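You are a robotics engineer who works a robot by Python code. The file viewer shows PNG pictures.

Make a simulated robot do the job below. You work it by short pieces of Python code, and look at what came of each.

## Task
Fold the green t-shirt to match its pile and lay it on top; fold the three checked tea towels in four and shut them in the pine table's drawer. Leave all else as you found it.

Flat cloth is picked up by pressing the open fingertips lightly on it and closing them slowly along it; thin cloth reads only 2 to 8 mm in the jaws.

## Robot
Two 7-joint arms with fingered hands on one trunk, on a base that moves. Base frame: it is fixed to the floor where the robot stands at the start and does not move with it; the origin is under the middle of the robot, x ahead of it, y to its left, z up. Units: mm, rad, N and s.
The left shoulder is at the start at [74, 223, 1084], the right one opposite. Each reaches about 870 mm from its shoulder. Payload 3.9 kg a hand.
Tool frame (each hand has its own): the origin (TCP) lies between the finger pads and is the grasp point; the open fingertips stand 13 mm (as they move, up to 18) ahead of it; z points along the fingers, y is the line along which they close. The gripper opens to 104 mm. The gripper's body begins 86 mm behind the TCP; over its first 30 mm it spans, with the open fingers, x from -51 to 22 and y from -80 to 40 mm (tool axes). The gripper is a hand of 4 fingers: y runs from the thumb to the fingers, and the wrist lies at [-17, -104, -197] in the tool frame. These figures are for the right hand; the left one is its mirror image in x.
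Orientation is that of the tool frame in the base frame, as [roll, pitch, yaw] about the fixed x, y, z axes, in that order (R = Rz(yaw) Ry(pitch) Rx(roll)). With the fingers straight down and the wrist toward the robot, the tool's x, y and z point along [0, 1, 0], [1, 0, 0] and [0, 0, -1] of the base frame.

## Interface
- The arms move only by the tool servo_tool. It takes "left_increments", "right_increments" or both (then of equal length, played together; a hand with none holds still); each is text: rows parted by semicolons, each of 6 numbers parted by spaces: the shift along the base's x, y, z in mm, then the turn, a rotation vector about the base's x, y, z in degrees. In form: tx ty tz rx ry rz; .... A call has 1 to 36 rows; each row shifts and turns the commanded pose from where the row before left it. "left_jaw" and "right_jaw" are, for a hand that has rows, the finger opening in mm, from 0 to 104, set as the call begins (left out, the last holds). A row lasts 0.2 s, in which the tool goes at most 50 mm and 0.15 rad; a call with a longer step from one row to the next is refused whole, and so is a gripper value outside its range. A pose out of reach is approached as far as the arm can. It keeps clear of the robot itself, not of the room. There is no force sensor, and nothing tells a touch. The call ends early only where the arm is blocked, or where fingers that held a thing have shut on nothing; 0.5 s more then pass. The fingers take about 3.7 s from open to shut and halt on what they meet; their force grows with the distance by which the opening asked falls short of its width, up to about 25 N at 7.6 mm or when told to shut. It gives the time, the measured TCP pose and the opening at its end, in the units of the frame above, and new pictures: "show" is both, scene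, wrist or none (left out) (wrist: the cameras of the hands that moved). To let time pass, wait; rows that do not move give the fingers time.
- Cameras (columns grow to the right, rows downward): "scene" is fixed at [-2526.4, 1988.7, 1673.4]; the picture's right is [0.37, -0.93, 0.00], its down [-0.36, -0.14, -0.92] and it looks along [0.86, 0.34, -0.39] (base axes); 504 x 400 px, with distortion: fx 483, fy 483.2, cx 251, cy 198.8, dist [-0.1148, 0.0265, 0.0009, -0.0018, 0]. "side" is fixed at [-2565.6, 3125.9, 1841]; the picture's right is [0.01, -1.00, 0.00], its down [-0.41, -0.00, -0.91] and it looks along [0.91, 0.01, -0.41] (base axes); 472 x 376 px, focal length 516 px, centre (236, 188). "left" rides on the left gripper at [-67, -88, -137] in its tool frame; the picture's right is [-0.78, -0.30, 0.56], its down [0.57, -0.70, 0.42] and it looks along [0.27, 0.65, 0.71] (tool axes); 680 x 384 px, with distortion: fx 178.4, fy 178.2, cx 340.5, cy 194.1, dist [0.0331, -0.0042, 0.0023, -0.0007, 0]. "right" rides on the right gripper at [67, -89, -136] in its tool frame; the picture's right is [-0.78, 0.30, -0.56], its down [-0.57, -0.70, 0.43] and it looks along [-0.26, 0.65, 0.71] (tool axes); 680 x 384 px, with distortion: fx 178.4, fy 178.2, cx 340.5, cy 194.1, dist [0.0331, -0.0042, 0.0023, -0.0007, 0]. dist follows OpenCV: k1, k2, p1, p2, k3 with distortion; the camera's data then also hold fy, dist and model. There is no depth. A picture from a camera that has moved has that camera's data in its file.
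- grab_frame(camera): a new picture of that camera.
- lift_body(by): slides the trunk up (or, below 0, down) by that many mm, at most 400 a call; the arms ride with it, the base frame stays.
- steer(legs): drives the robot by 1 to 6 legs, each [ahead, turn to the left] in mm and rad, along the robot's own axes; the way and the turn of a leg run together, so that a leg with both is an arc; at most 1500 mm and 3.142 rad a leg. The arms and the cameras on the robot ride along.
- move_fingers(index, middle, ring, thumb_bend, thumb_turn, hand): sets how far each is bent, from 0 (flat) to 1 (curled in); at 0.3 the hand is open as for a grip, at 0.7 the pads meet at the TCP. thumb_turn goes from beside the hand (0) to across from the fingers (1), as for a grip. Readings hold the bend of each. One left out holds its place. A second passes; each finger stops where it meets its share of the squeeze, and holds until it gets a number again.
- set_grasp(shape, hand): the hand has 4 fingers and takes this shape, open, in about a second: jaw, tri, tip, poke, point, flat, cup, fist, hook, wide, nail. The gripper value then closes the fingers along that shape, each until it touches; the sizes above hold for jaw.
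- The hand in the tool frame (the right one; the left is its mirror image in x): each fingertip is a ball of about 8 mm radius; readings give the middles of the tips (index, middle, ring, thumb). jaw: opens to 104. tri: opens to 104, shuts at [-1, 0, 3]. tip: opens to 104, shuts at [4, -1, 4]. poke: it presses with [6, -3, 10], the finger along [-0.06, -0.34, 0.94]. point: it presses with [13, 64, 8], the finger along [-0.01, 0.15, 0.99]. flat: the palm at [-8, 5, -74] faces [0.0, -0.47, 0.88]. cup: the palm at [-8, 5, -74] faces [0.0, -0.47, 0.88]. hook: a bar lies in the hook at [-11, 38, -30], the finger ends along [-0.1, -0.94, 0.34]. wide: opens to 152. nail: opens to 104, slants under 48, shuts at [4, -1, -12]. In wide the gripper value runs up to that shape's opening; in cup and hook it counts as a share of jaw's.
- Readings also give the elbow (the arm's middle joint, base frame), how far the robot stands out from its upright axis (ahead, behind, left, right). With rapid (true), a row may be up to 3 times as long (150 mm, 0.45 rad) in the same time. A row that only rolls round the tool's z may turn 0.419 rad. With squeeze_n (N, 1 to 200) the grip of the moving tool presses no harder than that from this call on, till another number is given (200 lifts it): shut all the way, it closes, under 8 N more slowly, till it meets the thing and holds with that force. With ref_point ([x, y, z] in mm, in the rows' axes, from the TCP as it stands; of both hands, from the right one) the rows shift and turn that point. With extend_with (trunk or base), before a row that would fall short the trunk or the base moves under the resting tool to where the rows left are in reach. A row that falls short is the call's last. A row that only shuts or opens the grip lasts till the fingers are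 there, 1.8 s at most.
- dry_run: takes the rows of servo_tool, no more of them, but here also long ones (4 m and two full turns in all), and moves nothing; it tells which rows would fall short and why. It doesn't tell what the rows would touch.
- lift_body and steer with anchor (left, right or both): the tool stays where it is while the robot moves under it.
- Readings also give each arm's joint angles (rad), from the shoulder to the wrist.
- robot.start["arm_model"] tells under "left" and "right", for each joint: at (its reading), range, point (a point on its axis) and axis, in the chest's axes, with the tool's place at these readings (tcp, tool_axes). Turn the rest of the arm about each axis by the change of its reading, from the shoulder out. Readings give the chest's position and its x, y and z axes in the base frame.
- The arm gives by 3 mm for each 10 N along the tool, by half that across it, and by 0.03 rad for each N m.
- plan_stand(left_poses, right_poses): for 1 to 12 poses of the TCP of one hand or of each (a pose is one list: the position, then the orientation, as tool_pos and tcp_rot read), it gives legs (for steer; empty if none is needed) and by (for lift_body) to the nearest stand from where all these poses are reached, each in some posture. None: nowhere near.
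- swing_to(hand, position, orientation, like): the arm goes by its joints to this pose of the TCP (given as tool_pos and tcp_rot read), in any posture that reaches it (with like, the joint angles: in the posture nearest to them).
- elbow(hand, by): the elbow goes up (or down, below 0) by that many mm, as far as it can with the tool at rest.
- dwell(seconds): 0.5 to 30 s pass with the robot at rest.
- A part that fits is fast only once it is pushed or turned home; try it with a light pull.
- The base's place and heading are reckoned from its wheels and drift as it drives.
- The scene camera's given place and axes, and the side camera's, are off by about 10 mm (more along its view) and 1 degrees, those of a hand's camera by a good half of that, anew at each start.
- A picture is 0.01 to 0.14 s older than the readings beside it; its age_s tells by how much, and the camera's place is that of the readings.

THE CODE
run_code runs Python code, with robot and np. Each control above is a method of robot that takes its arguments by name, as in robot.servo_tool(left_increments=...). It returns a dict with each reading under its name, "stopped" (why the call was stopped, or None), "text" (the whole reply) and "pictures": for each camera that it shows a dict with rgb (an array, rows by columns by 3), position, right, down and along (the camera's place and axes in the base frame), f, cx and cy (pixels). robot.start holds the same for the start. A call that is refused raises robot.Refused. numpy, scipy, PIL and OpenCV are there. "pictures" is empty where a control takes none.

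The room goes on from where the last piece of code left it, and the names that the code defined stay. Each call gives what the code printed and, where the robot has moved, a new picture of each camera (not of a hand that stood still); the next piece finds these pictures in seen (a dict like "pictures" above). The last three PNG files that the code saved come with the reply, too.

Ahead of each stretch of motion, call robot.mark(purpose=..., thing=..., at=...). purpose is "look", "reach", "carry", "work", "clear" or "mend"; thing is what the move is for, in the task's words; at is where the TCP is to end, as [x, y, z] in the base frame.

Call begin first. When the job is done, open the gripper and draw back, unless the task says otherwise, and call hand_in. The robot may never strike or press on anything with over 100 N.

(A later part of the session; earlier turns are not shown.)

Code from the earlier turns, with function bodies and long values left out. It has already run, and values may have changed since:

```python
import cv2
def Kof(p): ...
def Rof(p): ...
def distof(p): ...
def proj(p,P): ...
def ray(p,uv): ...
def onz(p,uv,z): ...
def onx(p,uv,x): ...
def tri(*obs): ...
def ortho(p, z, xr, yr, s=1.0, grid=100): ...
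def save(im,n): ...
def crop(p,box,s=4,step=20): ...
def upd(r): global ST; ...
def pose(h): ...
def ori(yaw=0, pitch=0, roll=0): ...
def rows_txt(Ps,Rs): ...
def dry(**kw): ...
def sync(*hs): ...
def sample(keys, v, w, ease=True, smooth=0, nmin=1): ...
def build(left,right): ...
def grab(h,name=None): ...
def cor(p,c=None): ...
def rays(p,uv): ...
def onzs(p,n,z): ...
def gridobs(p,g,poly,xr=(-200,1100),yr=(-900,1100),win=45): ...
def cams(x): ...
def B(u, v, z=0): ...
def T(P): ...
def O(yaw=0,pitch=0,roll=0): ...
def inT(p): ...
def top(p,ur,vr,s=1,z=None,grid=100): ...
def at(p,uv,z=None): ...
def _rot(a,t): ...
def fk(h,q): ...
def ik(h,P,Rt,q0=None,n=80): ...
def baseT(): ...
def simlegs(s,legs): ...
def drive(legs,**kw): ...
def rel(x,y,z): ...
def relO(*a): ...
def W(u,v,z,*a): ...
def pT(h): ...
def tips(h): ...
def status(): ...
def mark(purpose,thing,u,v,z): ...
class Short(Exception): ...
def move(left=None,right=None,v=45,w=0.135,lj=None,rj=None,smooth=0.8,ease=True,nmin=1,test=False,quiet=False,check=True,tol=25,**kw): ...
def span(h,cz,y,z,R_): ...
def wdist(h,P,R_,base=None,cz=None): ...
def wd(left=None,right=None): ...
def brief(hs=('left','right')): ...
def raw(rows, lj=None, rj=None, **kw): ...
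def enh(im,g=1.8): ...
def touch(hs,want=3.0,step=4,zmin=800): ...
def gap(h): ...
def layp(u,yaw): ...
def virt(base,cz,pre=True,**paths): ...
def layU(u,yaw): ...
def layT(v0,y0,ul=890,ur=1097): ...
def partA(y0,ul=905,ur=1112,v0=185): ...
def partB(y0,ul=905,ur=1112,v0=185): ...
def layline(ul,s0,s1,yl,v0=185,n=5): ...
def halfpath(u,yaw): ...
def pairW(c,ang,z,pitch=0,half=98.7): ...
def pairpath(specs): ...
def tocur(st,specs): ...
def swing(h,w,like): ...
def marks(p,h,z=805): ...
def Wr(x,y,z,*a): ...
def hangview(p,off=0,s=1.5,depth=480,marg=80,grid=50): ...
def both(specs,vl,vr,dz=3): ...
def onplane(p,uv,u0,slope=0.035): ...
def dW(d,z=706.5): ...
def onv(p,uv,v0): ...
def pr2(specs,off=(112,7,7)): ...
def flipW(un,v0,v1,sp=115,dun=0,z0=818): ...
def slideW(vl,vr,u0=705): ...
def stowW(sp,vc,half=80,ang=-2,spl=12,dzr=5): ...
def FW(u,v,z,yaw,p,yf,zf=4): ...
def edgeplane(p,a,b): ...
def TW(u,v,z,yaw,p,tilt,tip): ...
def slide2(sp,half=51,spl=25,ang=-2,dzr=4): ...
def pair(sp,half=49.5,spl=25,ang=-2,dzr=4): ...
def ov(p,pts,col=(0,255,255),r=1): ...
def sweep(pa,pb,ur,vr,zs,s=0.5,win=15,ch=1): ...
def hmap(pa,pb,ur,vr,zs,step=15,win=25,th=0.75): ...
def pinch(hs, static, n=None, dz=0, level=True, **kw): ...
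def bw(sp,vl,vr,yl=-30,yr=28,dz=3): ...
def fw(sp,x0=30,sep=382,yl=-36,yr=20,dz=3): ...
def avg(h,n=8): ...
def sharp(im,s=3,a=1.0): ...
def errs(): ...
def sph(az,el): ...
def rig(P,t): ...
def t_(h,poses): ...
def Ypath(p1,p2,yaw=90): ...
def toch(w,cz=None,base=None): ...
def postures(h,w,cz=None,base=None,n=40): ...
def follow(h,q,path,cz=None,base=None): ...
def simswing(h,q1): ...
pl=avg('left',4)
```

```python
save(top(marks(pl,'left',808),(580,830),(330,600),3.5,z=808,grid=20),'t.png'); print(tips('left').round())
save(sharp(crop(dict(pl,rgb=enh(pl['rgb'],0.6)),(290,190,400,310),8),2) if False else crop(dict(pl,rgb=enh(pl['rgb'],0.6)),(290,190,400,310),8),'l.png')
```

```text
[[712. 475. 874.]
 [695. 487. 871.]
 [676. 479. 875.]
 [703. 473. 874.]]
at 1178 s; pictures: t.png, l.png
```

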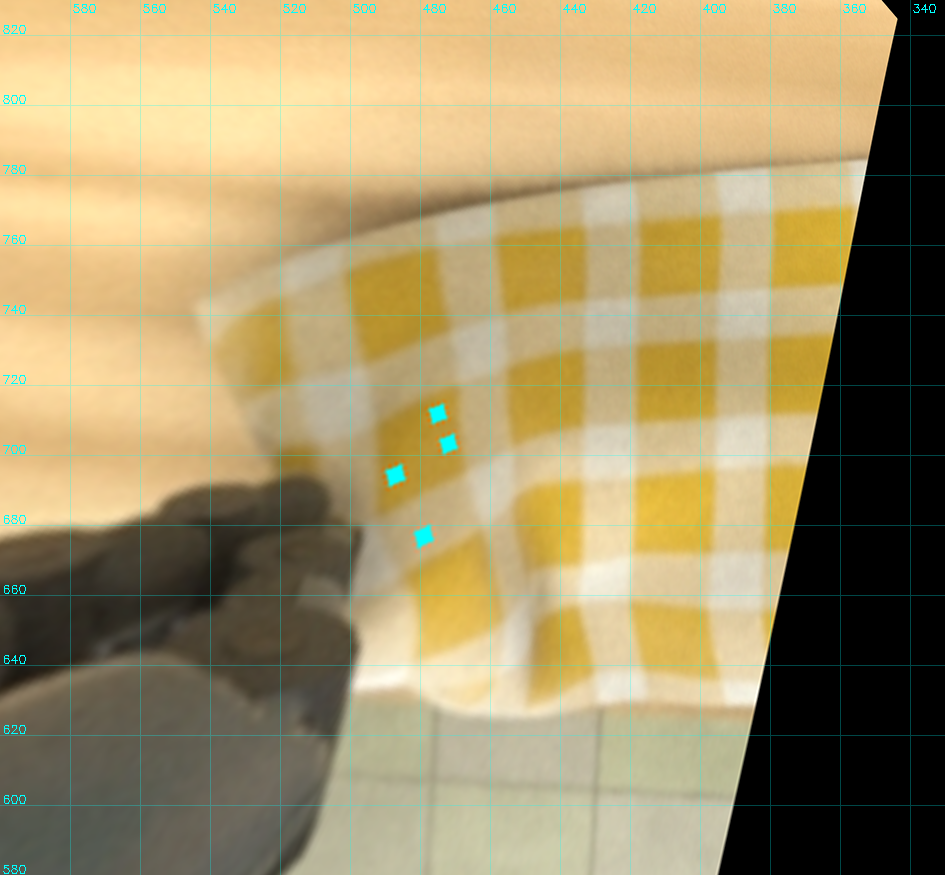

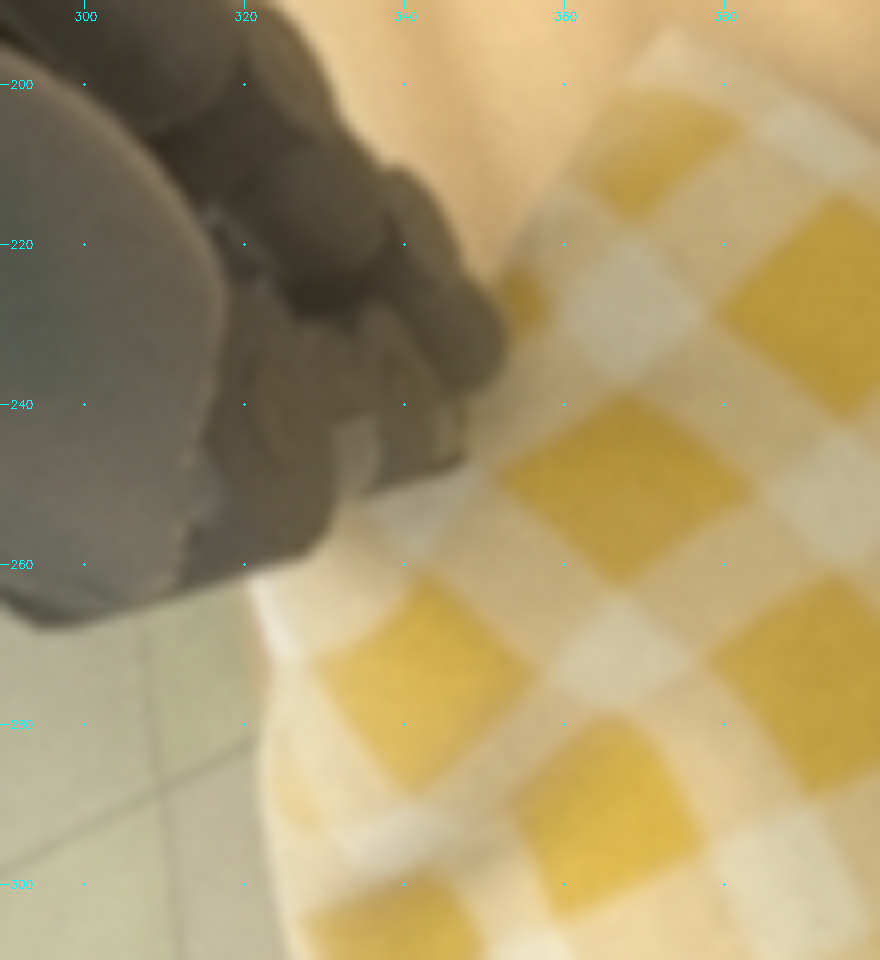

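```python
mark('work','yellow tea towel',708,380,965)
move(left=[W(707,440,925,90,0),W(708,380,965,90,0)],v=25)
print(gap('left'))
pl=avg('left',4)
save(cv2.resize(enh(pl['rgb'],0.8),None,fx=2,fy=2,interpolation=cv2.INTER_CUBIC),'l.png')
```

```text
L T [707.8 380.1 965.3] err [-0.2  0.1  0.3] rerr 0.0 w 0.0 elb [ 432.  515. 1172.] q [1.09, 1.44, -1.08, 2.12, 1.24, -2.01, 2.5]
   tips [[-5.9, -4.2, 1.5], [11.2, 7.1, 5.0], [29.5, -0.5, 0.9], [3.0, -7.1, 1.9]]
R T [ 815.7 -354.7  899.4] err [ 0.2  0.4 -0.5] rerr 0.0 w 28.4 elb [ 452. -326. 1017.] q [0.84, 0.69, -0.59, 1.32, 0.35, -1.88, 1.7]
   tips [[9.2, 21.2, 3.9], [-10.8, 21.9, 3.5], [-31.4, 22.3, -0.6], [-0.4, -23.1, 2.6]]
t 1180.4 baseT [173.7  56.1] -4.4 chest z 1139.2
(2.9, 14.2)
at 1180 s; pictures: scene, left, side, l.png
```

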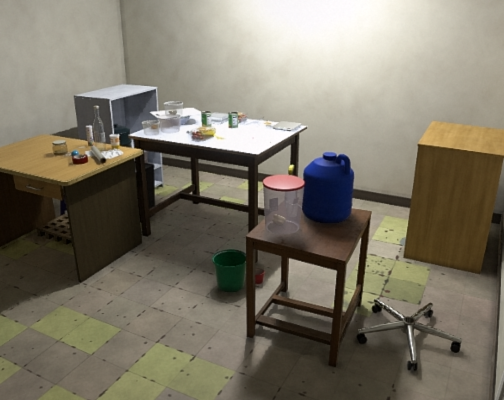

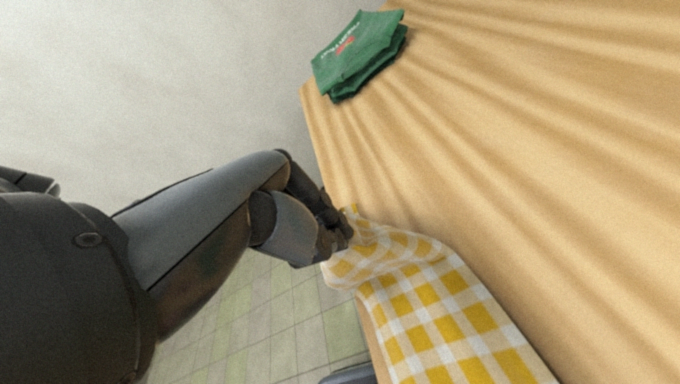

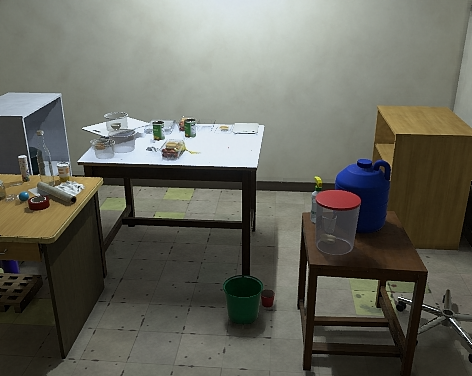

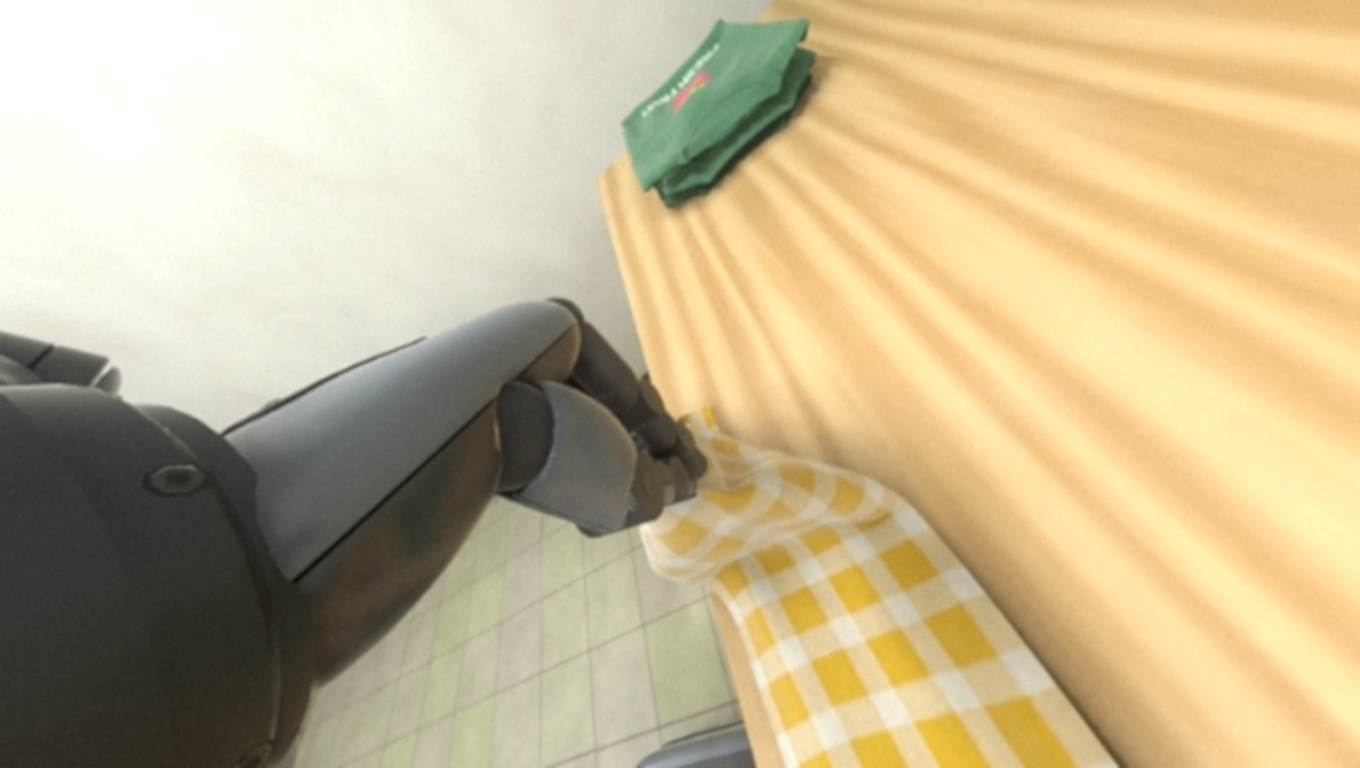

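```python
pl=avg('left',12)
save(crop(dict(pl,rgb=sharp(pl['rgb'],1.5)),(290,180,500,340),6),'l.png')
```

```text
at 1183 s; pictures: l.png
```

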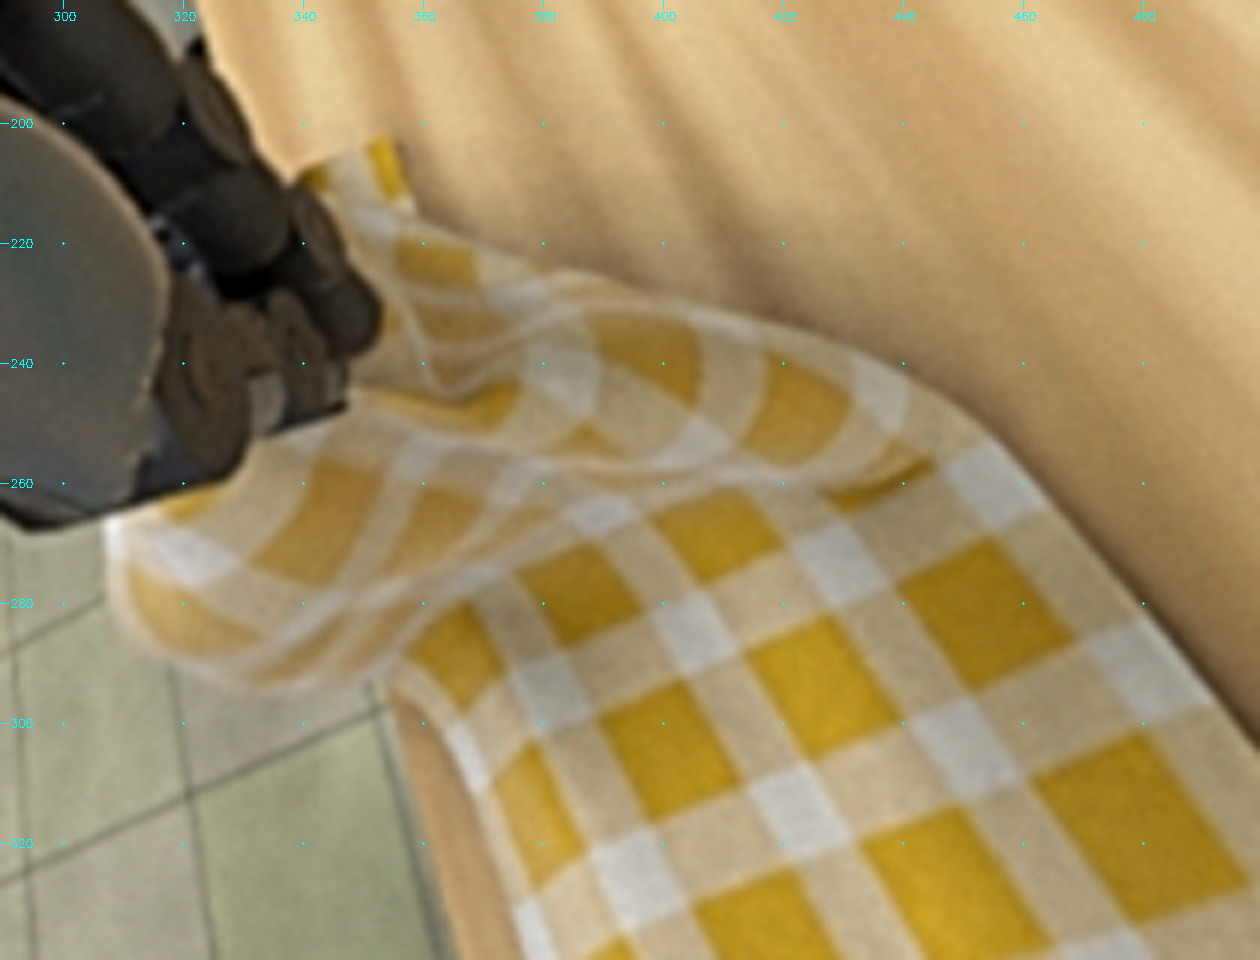

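```python
for a in [(354,203),(340,210),(358,214),(384,226),(430,238),(455,252),(354,293),(308,270)]:
    print(a,[at(pl,a,z).round() for z in (808,850,900)])
```

```text
(354, 203) [array([687., 517., 808.]), array([699., 485., 850.]), array([715., 448., 900.])]
(340, 210) [array([652., 523., 808.]), array([669., 490., 850.]), array([691., 452., 900.])]
(358, 214) [array([685., 489., 808.]), array([698., 461., 850.]), array([713., 429., 900.])]
(384, 226) [array([718., 438., 808.]), array([726., 418., 850.]), array([736., 394., 900.])]
(430, 238) [array([769., 385., 808.]), array([770., 373., 850.]), array([771., 358., 900.])]
(455, 252) [array([785., 355., 808.]), array([783., 347., 850.]), array([781., 337., 900.])]
(354, 293) [array([622., 368., 808.]), array([644., 358., 850.]), array([670., 346., 900.])]
(308, 270) [array([538., 445., 808.]), array([573., 424., 850.]), array([613., 399., 900.])]
at 1183 s; pictures: none, as the robot has not moved
```

```python
mark('mend','yellow tea towel',704,518,822)
move(left=[W(707,440,925,90,0),W(706,485,875,90,0),W(704,508,840,90,0),W(703,519,822,90,0)],v=25,quiet=True)
raw({'left':[(0,0,1)]*4},lj=36)
move(left=[W(704,522,850,90,0)],v=20)
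pl=avg('left',6)
save(top(marks(pl,'left',808),(580,830),(330,600),3.5,z=808,grid=20),'t.png'); print(tips('left').round())
```

```text
L T [703.2 521.8 850.9] err [-0.8 -0.2  0.9] rerr 0.3 w 35.7 elb [ 380.  541. 1170.] q [0.86, 1.61, -1.25, 1.96, 1.02, -1.54, 2.33]
   tips [[-8.9, 26.2, 4.3], [11.0, 26.6, 4.0], [31.5, 26.2, -0.3], [0.1, -27.2, 3.7]]
R T [ 815.8 -354.8  899.3] err [ 0.2  0.3 -0.6] rerr 0.0 w 28.4 elb [ 452. -326. 1017.] q [0.84, 0.69, -0.59, 1.32, 0.35, -1.88, 1.7]
   tips [[9.2, 21.2, 3.9], [-10.8, 21.9, 3.5], [-31.4, 22.3, -0.6], [-0.4, -23.1, 2.6]]
t 1187.6 baseT [173.7  56.1] -4.4 chest z 1139.3
[[712. 548. 847.]
 [692. 548. 847.]
 [672. 548. 851.]
 [703. 495. 847.]]
at 1188 s; pictures: scene, left, side, t.png
```

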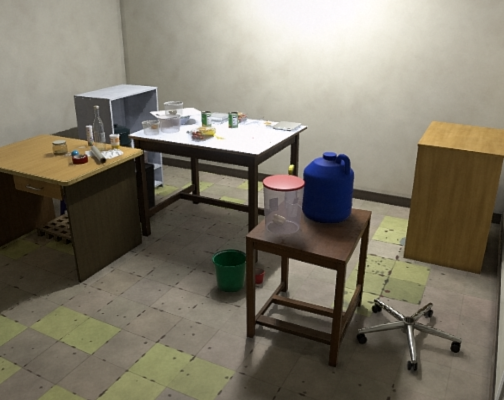

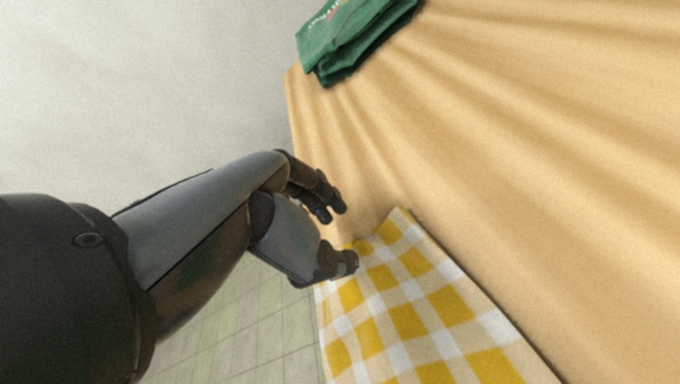

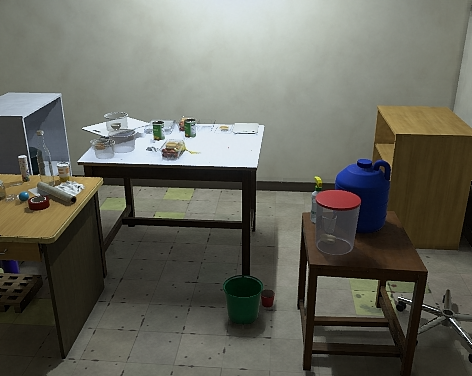

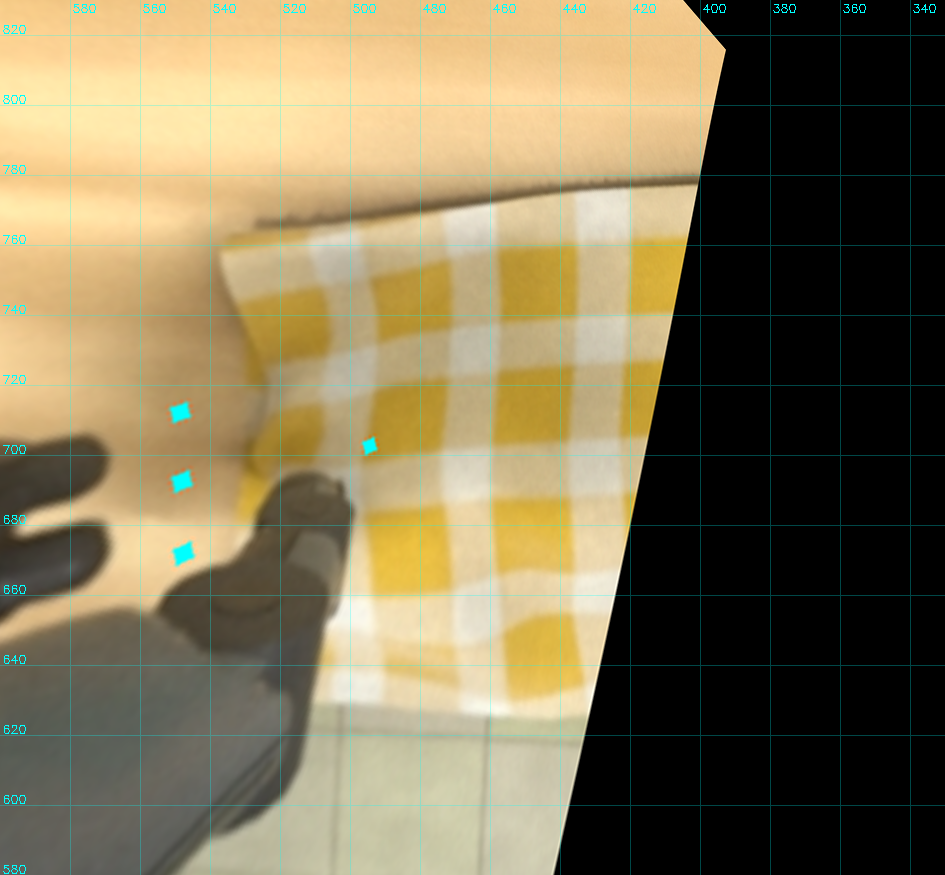

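```python
mark('mend','yellow tea towel',700,513,812)
move(left=[W(700,513,832,90,0),W(700,513,819,90,0)],v=18,lj=40,quiet=True,nmin=3)
touch(['left'],want=4.6)
print(tips('left').round(1))
pinch(['left'],'thumb')
pl=avg('left',4)
save(crop(dict(pl,rgb=enh(pl['rgb'],0.8)),(260,150,460,350),5),'l.png')
```

```text
L cmd z 808.1 err [-0.2 -0.1  4.7] rot [-0.3 -0.2  0.1] w 40.3 tips [[-8.9, 28.1, 3.6], [10.8, 28.0, 3.7], [31.5, 28.2, 0.4], [1.4, -29.5, 2.4]] [0.55, 0.55, 0.55, 0.54, 1.0]
[[708.7 541.  809.1]
 [689.  540.9 808.9]
 [668.3 541.1 812.1]
 [698.5 483.4 810.6]]
L cmd z 808.1 err [0.2 1.6 5.7] rot [ 0.  -0.4  0.2] w 0.0 tips [[-6.9, 4.8, 5.2], [10.9, 5.9, 4.9], [29.2, 0.6, -0.6], [1.4, -11.2, 3.6]] [0.68, 0.7, 0.72, 0.7, 1.0]
gap {'left': (16.0, 17.1)}
at 1193 s; pictures: scene, left, side, l.png
```

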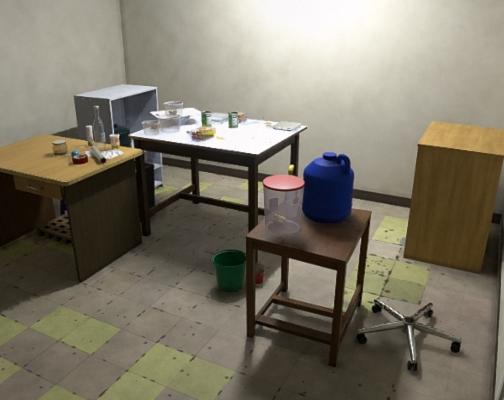

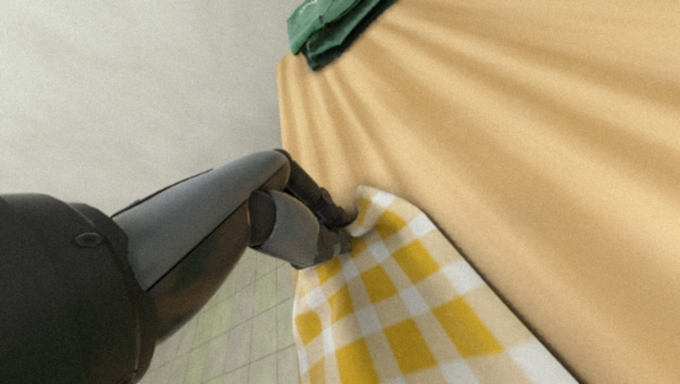

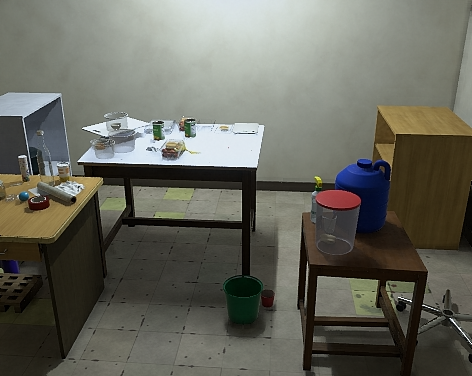

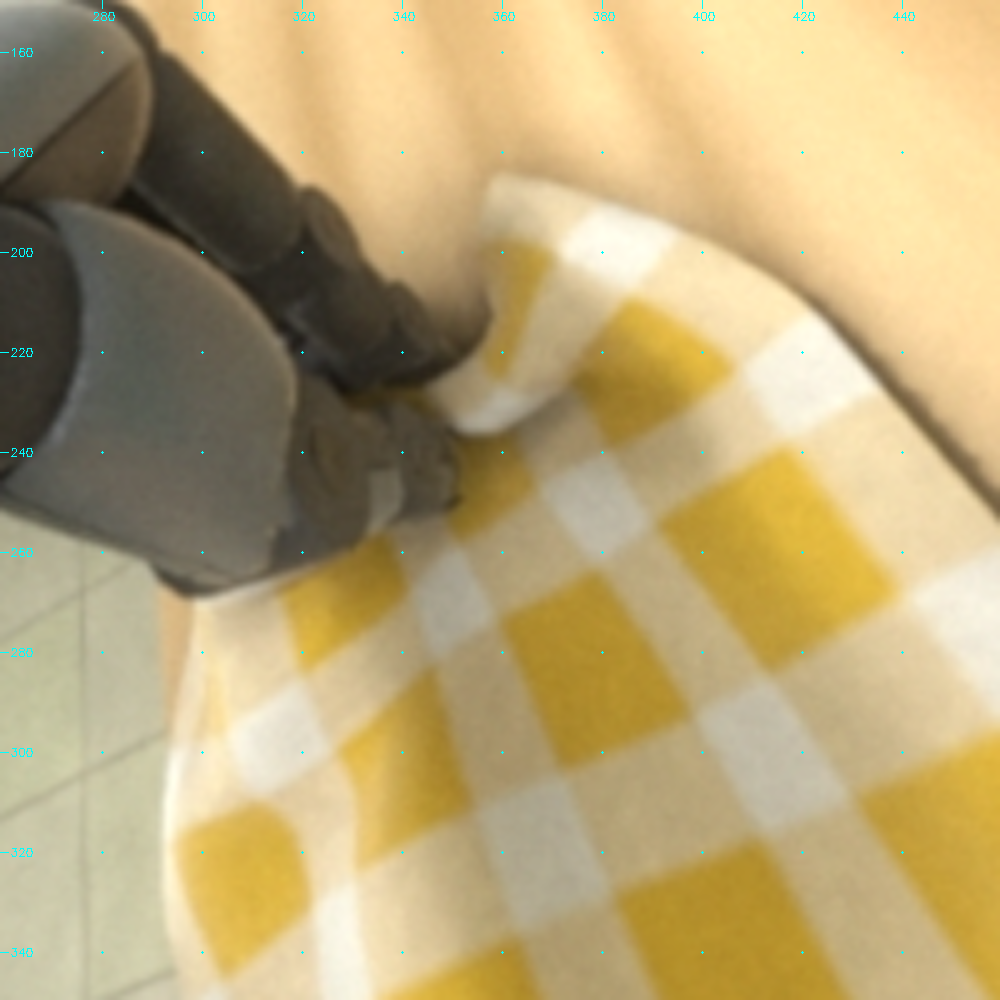

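```python
mark('work','yellow tea towel',706,365,958)
move(left=[W(701,488,835,90,0),W(703,466,875,90,0),W(705,425,922,90,0),W(707,365,958,90,0)],v=28)
print(gap('left'))
pl=avg('left',8)
save(crop(dict(pl,rgb=sharp(pl['rgb'],1.5)),(270,170,520,384),5),'l.png')
```

```text
L T [706.9 365.2 958.5] err [-0.1  0.2  0.5] rerr 0.1 w 0.0 elb [ 441.  509. 1180.] q [1.17, 1.42, -1.18, 2.13, 1.27, -1.99, 2.56]
   tips [[-6.9, 4.8, 5.2], [10.9, 5.9, 4.9], [29.0, 0.5, 0.4], [1.4, -11.2, 3.6]]
R T [ 815.8 -354.7  899.4] err [ 0.3  0.4 -0.5] rerr 0.0 w 28.4 elb [ 452. -326. 1017.] q [0.84, 0.69, -0.59, 1.32, 0.35, -1.88, 1.7]
   tips [[9.2, 21.2, 3.9], [-10.8, 21.9, 3.5], [-31.4, 22.3, -0.6], [-0.4, -23.1, 2.6]]
t 1194.8 baseT [173.7  56.1] -4.4 chest z 1139.6
(16.0, 17.1)
at 1195 s; pictures: scene, left, side, l.png
```

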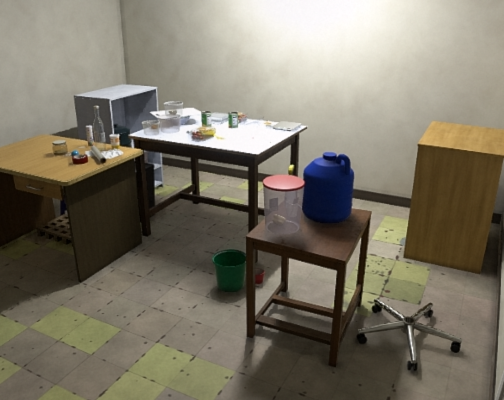

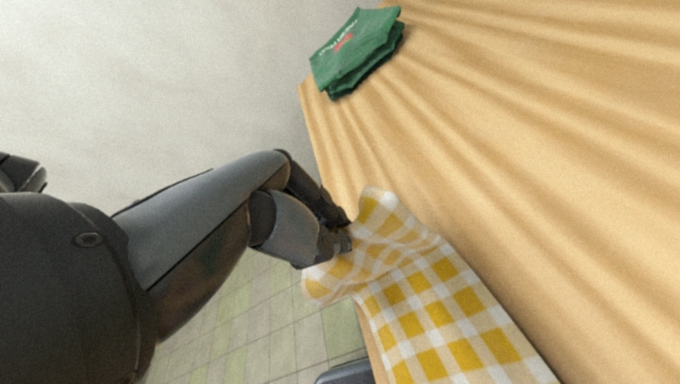

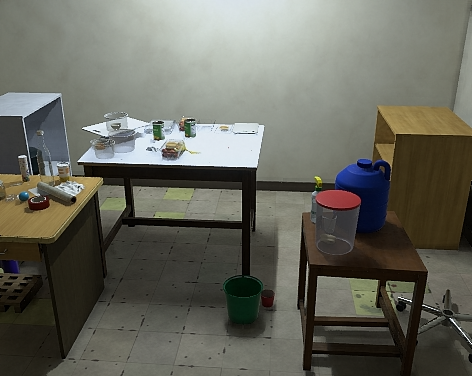

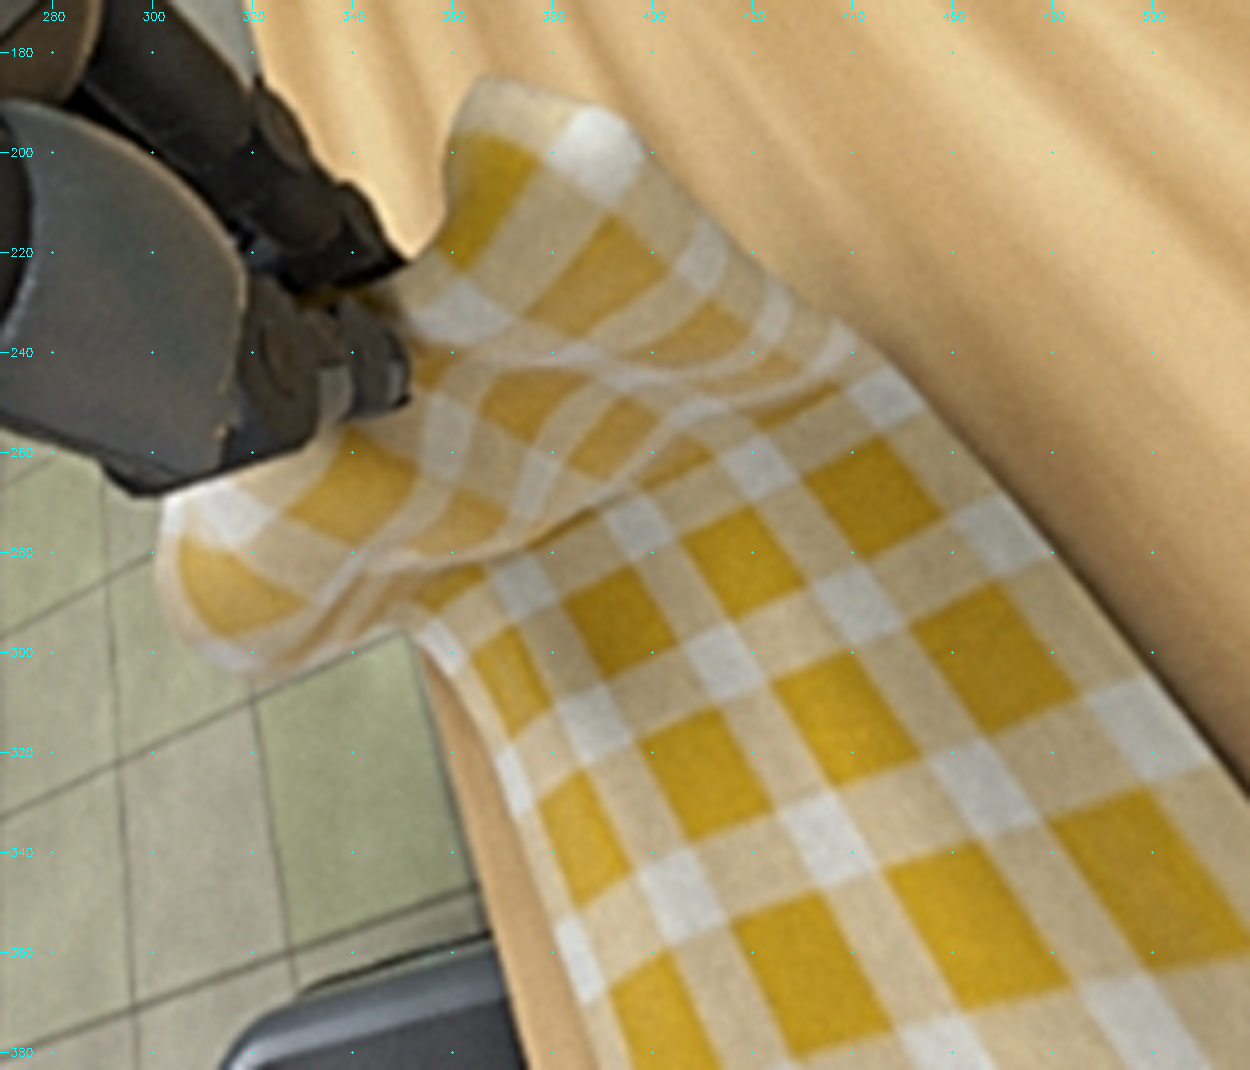

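```python
mark('work','yellow tea towel',718,138,855)
move(left=[W(709,300,972,90,0),W(712,228,945,90,0),W(715,170,897,90,0),W(718,138,856,90,0)],v=28)
print(gap('left'))
pl=avg('left',8)
save(crop(dict(pl,rgb=sharp(pl['rgb'],1.5)),(250,130,560,384),4),'l.png')
save(top(pl,(580,900),(0,400),2.8,z=812,grid=20),'t.png')
```

```text
L T [718.3 138.4 856.3] err [0.3 0.4 0.3] rerr 0.2 w 0.0 elb [ 563.  322. 1203.] q [1.66, 0.7, -1.78, 1.78, 1.59, -1.72, 3.0]
   tips [[-6.9, 4.8, 5.2], [10.9, 5.9, 4.9], [29.0, 0.5, 0.4], [1.4, -11.2, 3.6]]
R T [ 815.9 -355.   899.2] err [ 0.3  0.1 -0.7] rerr 0.0 w 28.4 elb [ 452. -326. 1017.] q [0.84, 0.69, -0.59, 1.32, 0.35, -1.88, 1.7]
   tips [[9.2, 21.2, 3.9], [-10.8, 21.9, 3.5], [-31.4, 22.3, -0.6], [-0.4, -23.1, 2.6]]
t 1197.7 baseT [173.7  56.1] -4.4 chest z 1139.4
(16.0, 17.1)
at 1198 s; pictures: scene, left, side, l.png, t.png
```

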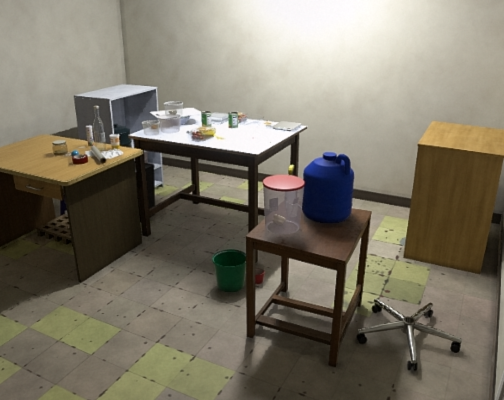

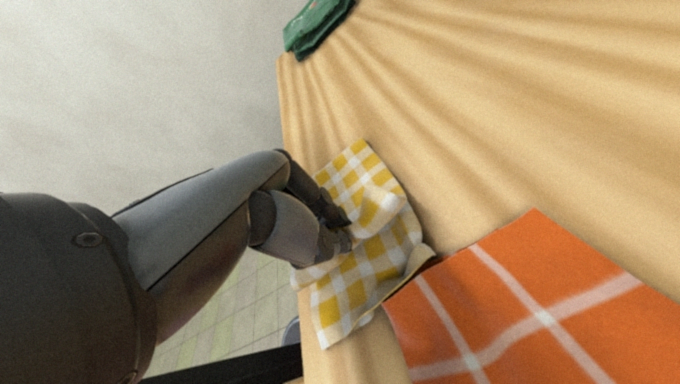

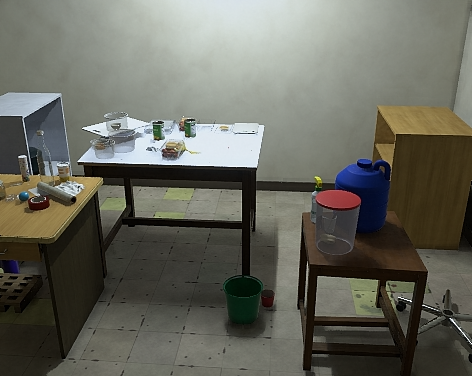

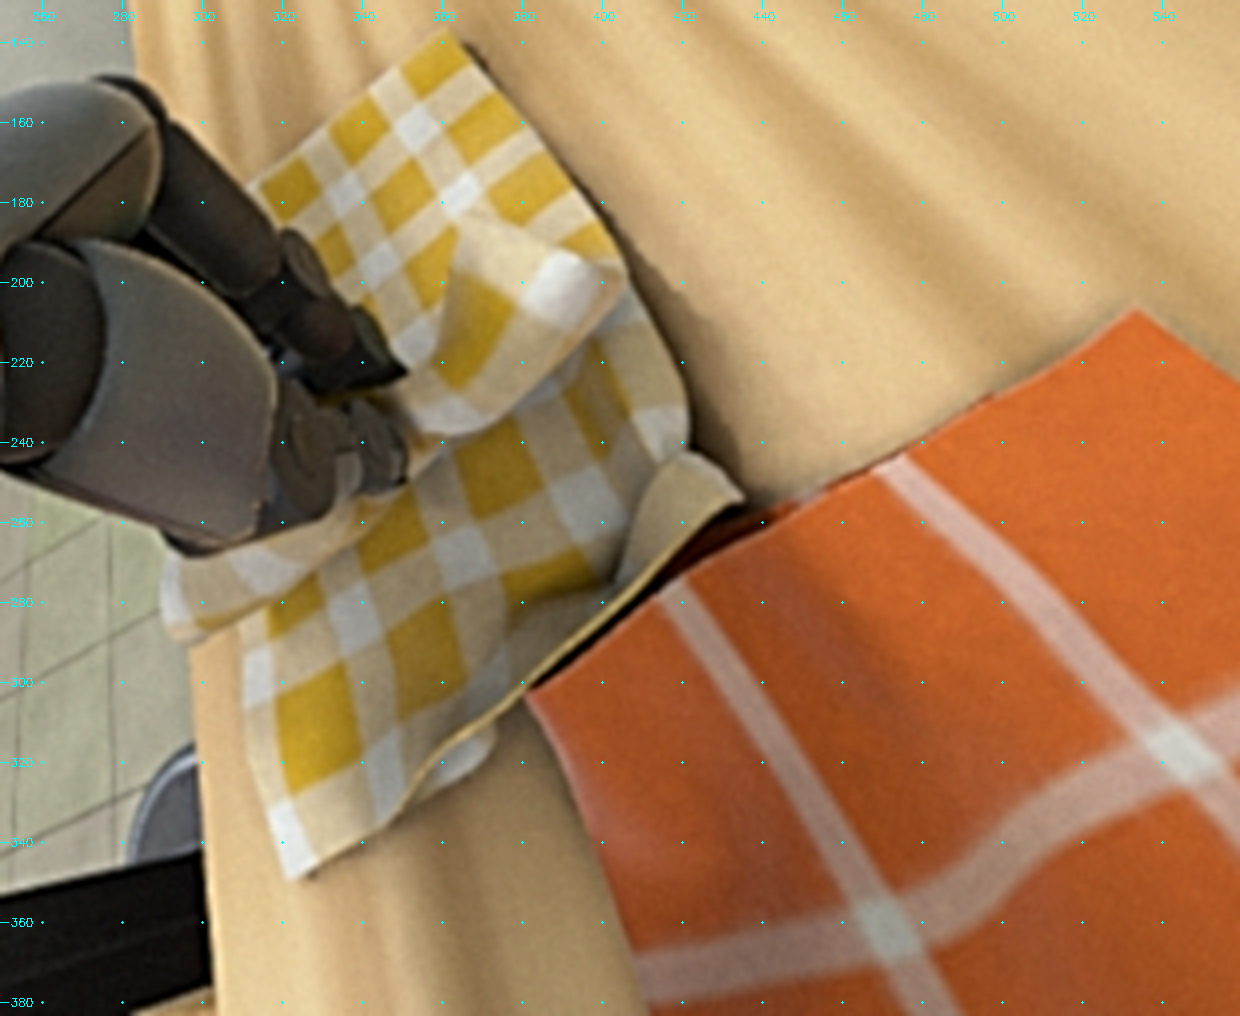

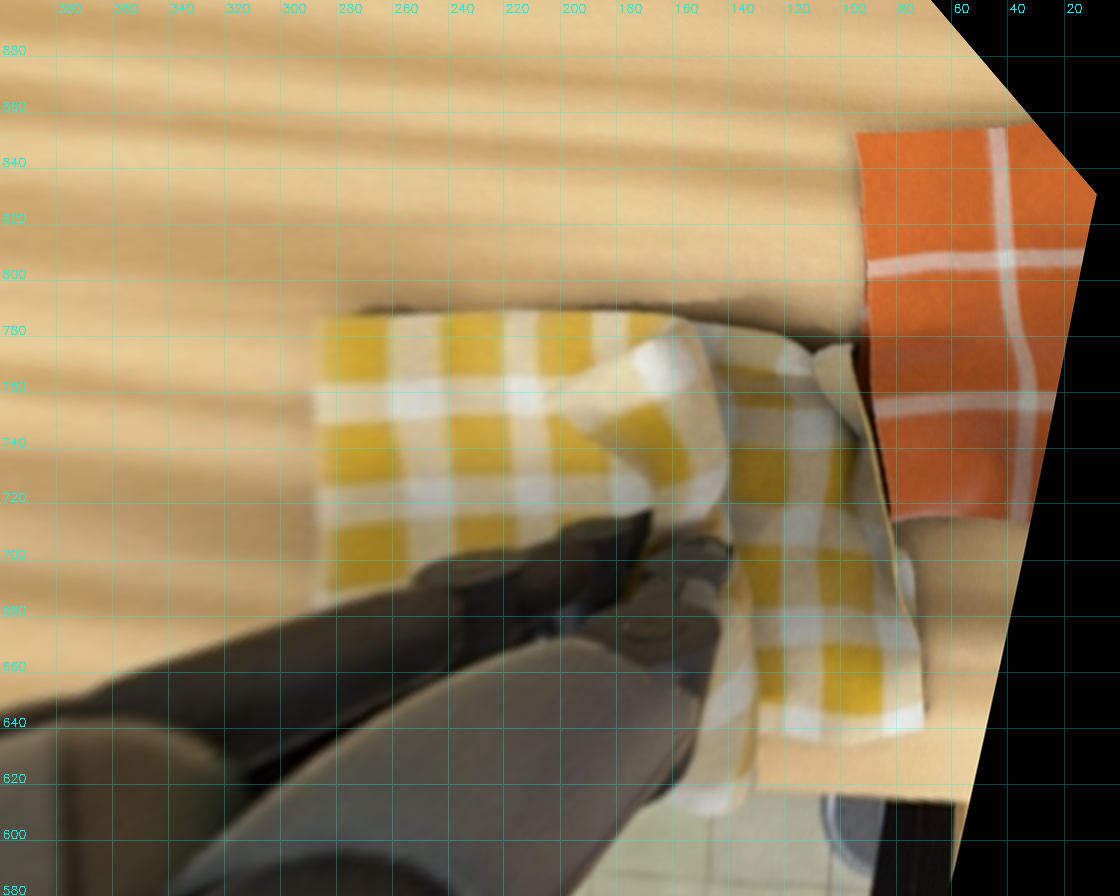

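```python
mark('work','yellow tea towel',718,112,828)
move(left=[W(718,122,840,90,0),W(718,112,828,90,0)],v=14,quiet=True)
raw({'left':[(0,0,0.5)]*6},lj=36)
status()
pl=avg('left',8)
save(crop(dict(pl,rgb=sharp(pl['rgb'],1.5)),(250,130,500,384),4),'l.png')
save(top(pl,(580,900),(0,400),2.8,z=816,grid=20),'t.png')
```

```text
L T [718.  112.5 831.6] err [-0.   0.5  0.6] rerr 0.3 w 35.4 elb [ 565.  274. 1218.] q [1.76, 0.56, -1.94, 1.68, 1.7, -1.58, 3.0]
   tips [[-9.1, 26.1, 3.8], [10.8, 26.1, 3.7], [31.8, 26.4, -0.3], [0.1, -27.8, 3.6]]
R T [ 815.8 -354.9  899.2] err [ 0.2  0.2 -0.7] rerr 0.0 w 28.4 elb [ 452. -326. 1017.] q [0.84, 0.69, -0.59, 1.32, 0.35, -1.88, 1.7]
   tips [[9.2, 21.2, 3.9], [-10.8, 21.9, 3.5], [-31.4, 22.3, -0.6], [-0.4, -23.1, 2.6]]
t 1201.3 baseT [173.7  56.1] -4.4 chest z 1139.1
at 1201 s; pictures: scene, left, side, l.png, t.png
```

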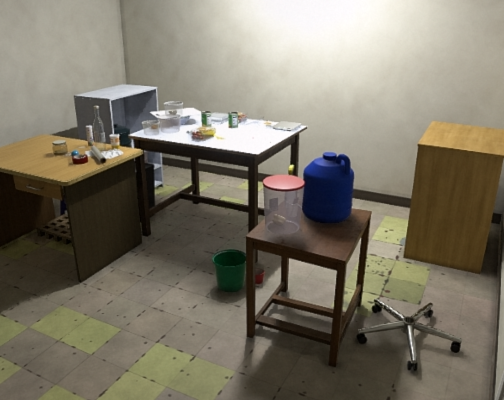

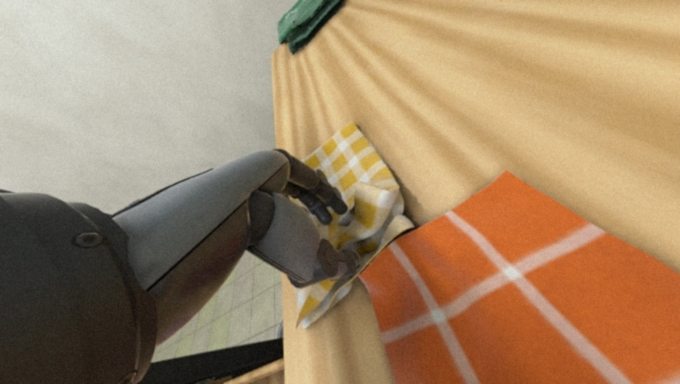

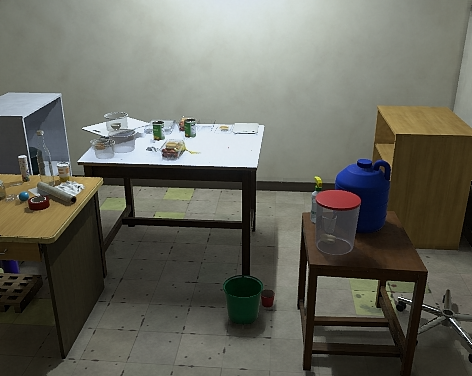

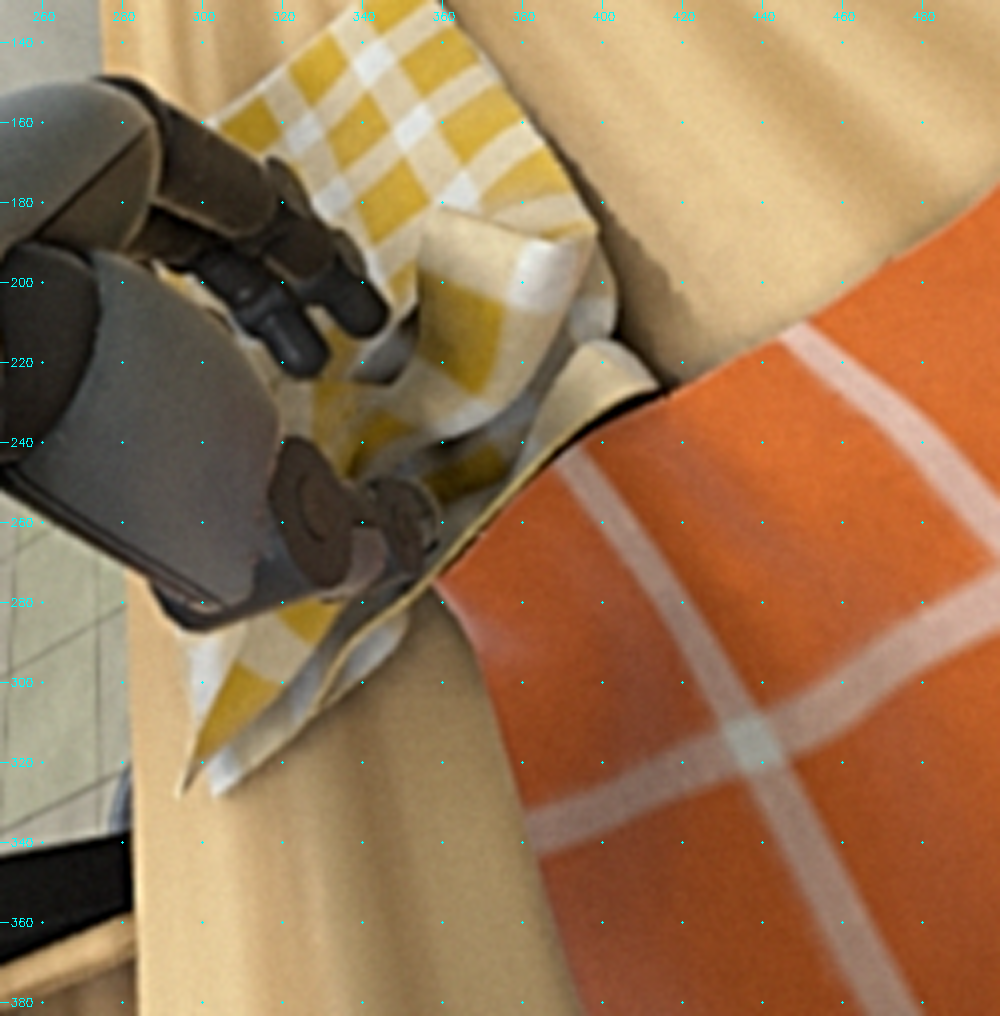

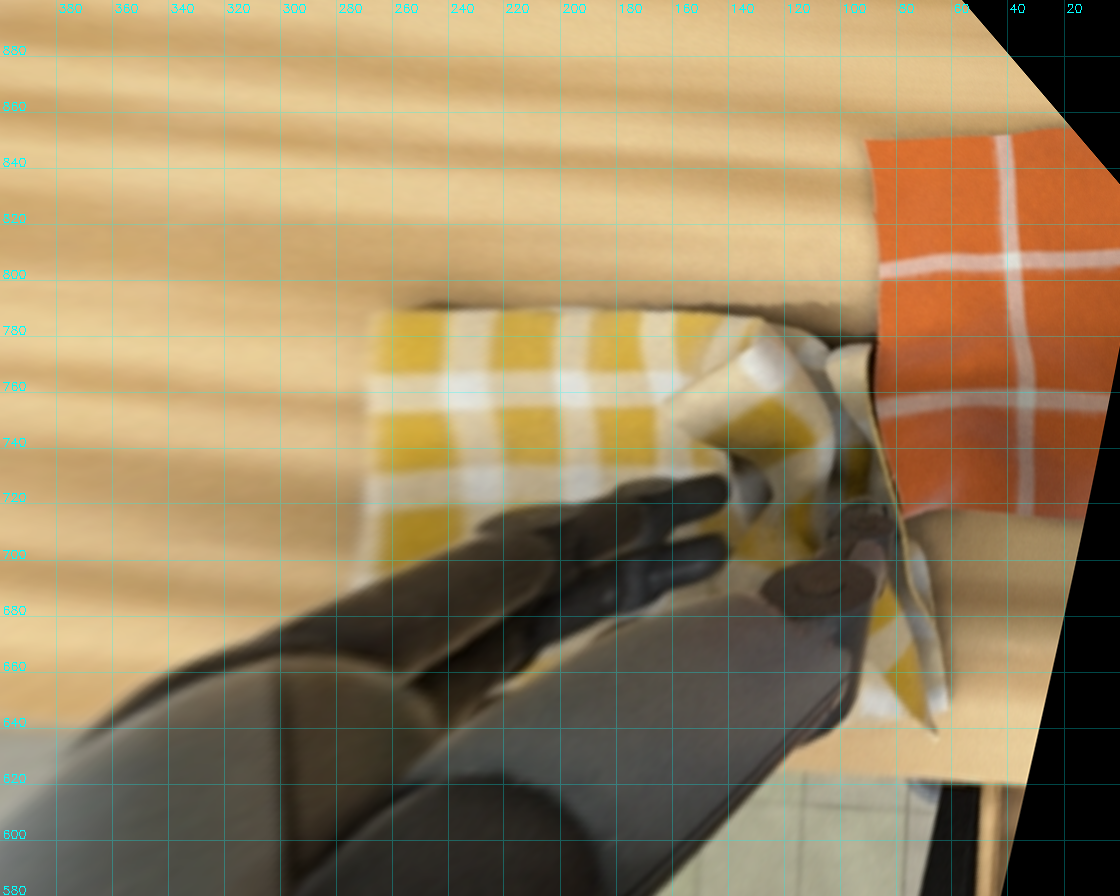

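```python
mark('work','yellow tea towel',755,50,842)
P1=[FW(722,160,832,90,-10,35),FW(745,182,829,90,-20,43),FW(758,178,825,90,-20,43)]
P2=[FW(758,130,825,90,-20,43),FW(756,98,827,90,-20,43)]
if move(left=P1+P2,test=True):
    move(left=P1,v=14,lj=70,nmin=7,quiet=True)
    print(tips('left').round())
    pl=avg('left',4)
    save(crop(dict(pl,rgb=sharp(pl['rgb'],1.5)),(250,130,500,384),4),'l0.png')
```

```text
7 rows: every row is in reach
[[769. 176. 826.]
 [747. 178. 826.]
 [725. 178. 830.]
 [759.  96. 856.]]
at 1203 s; pictures: scene, left, side, l0.png
```

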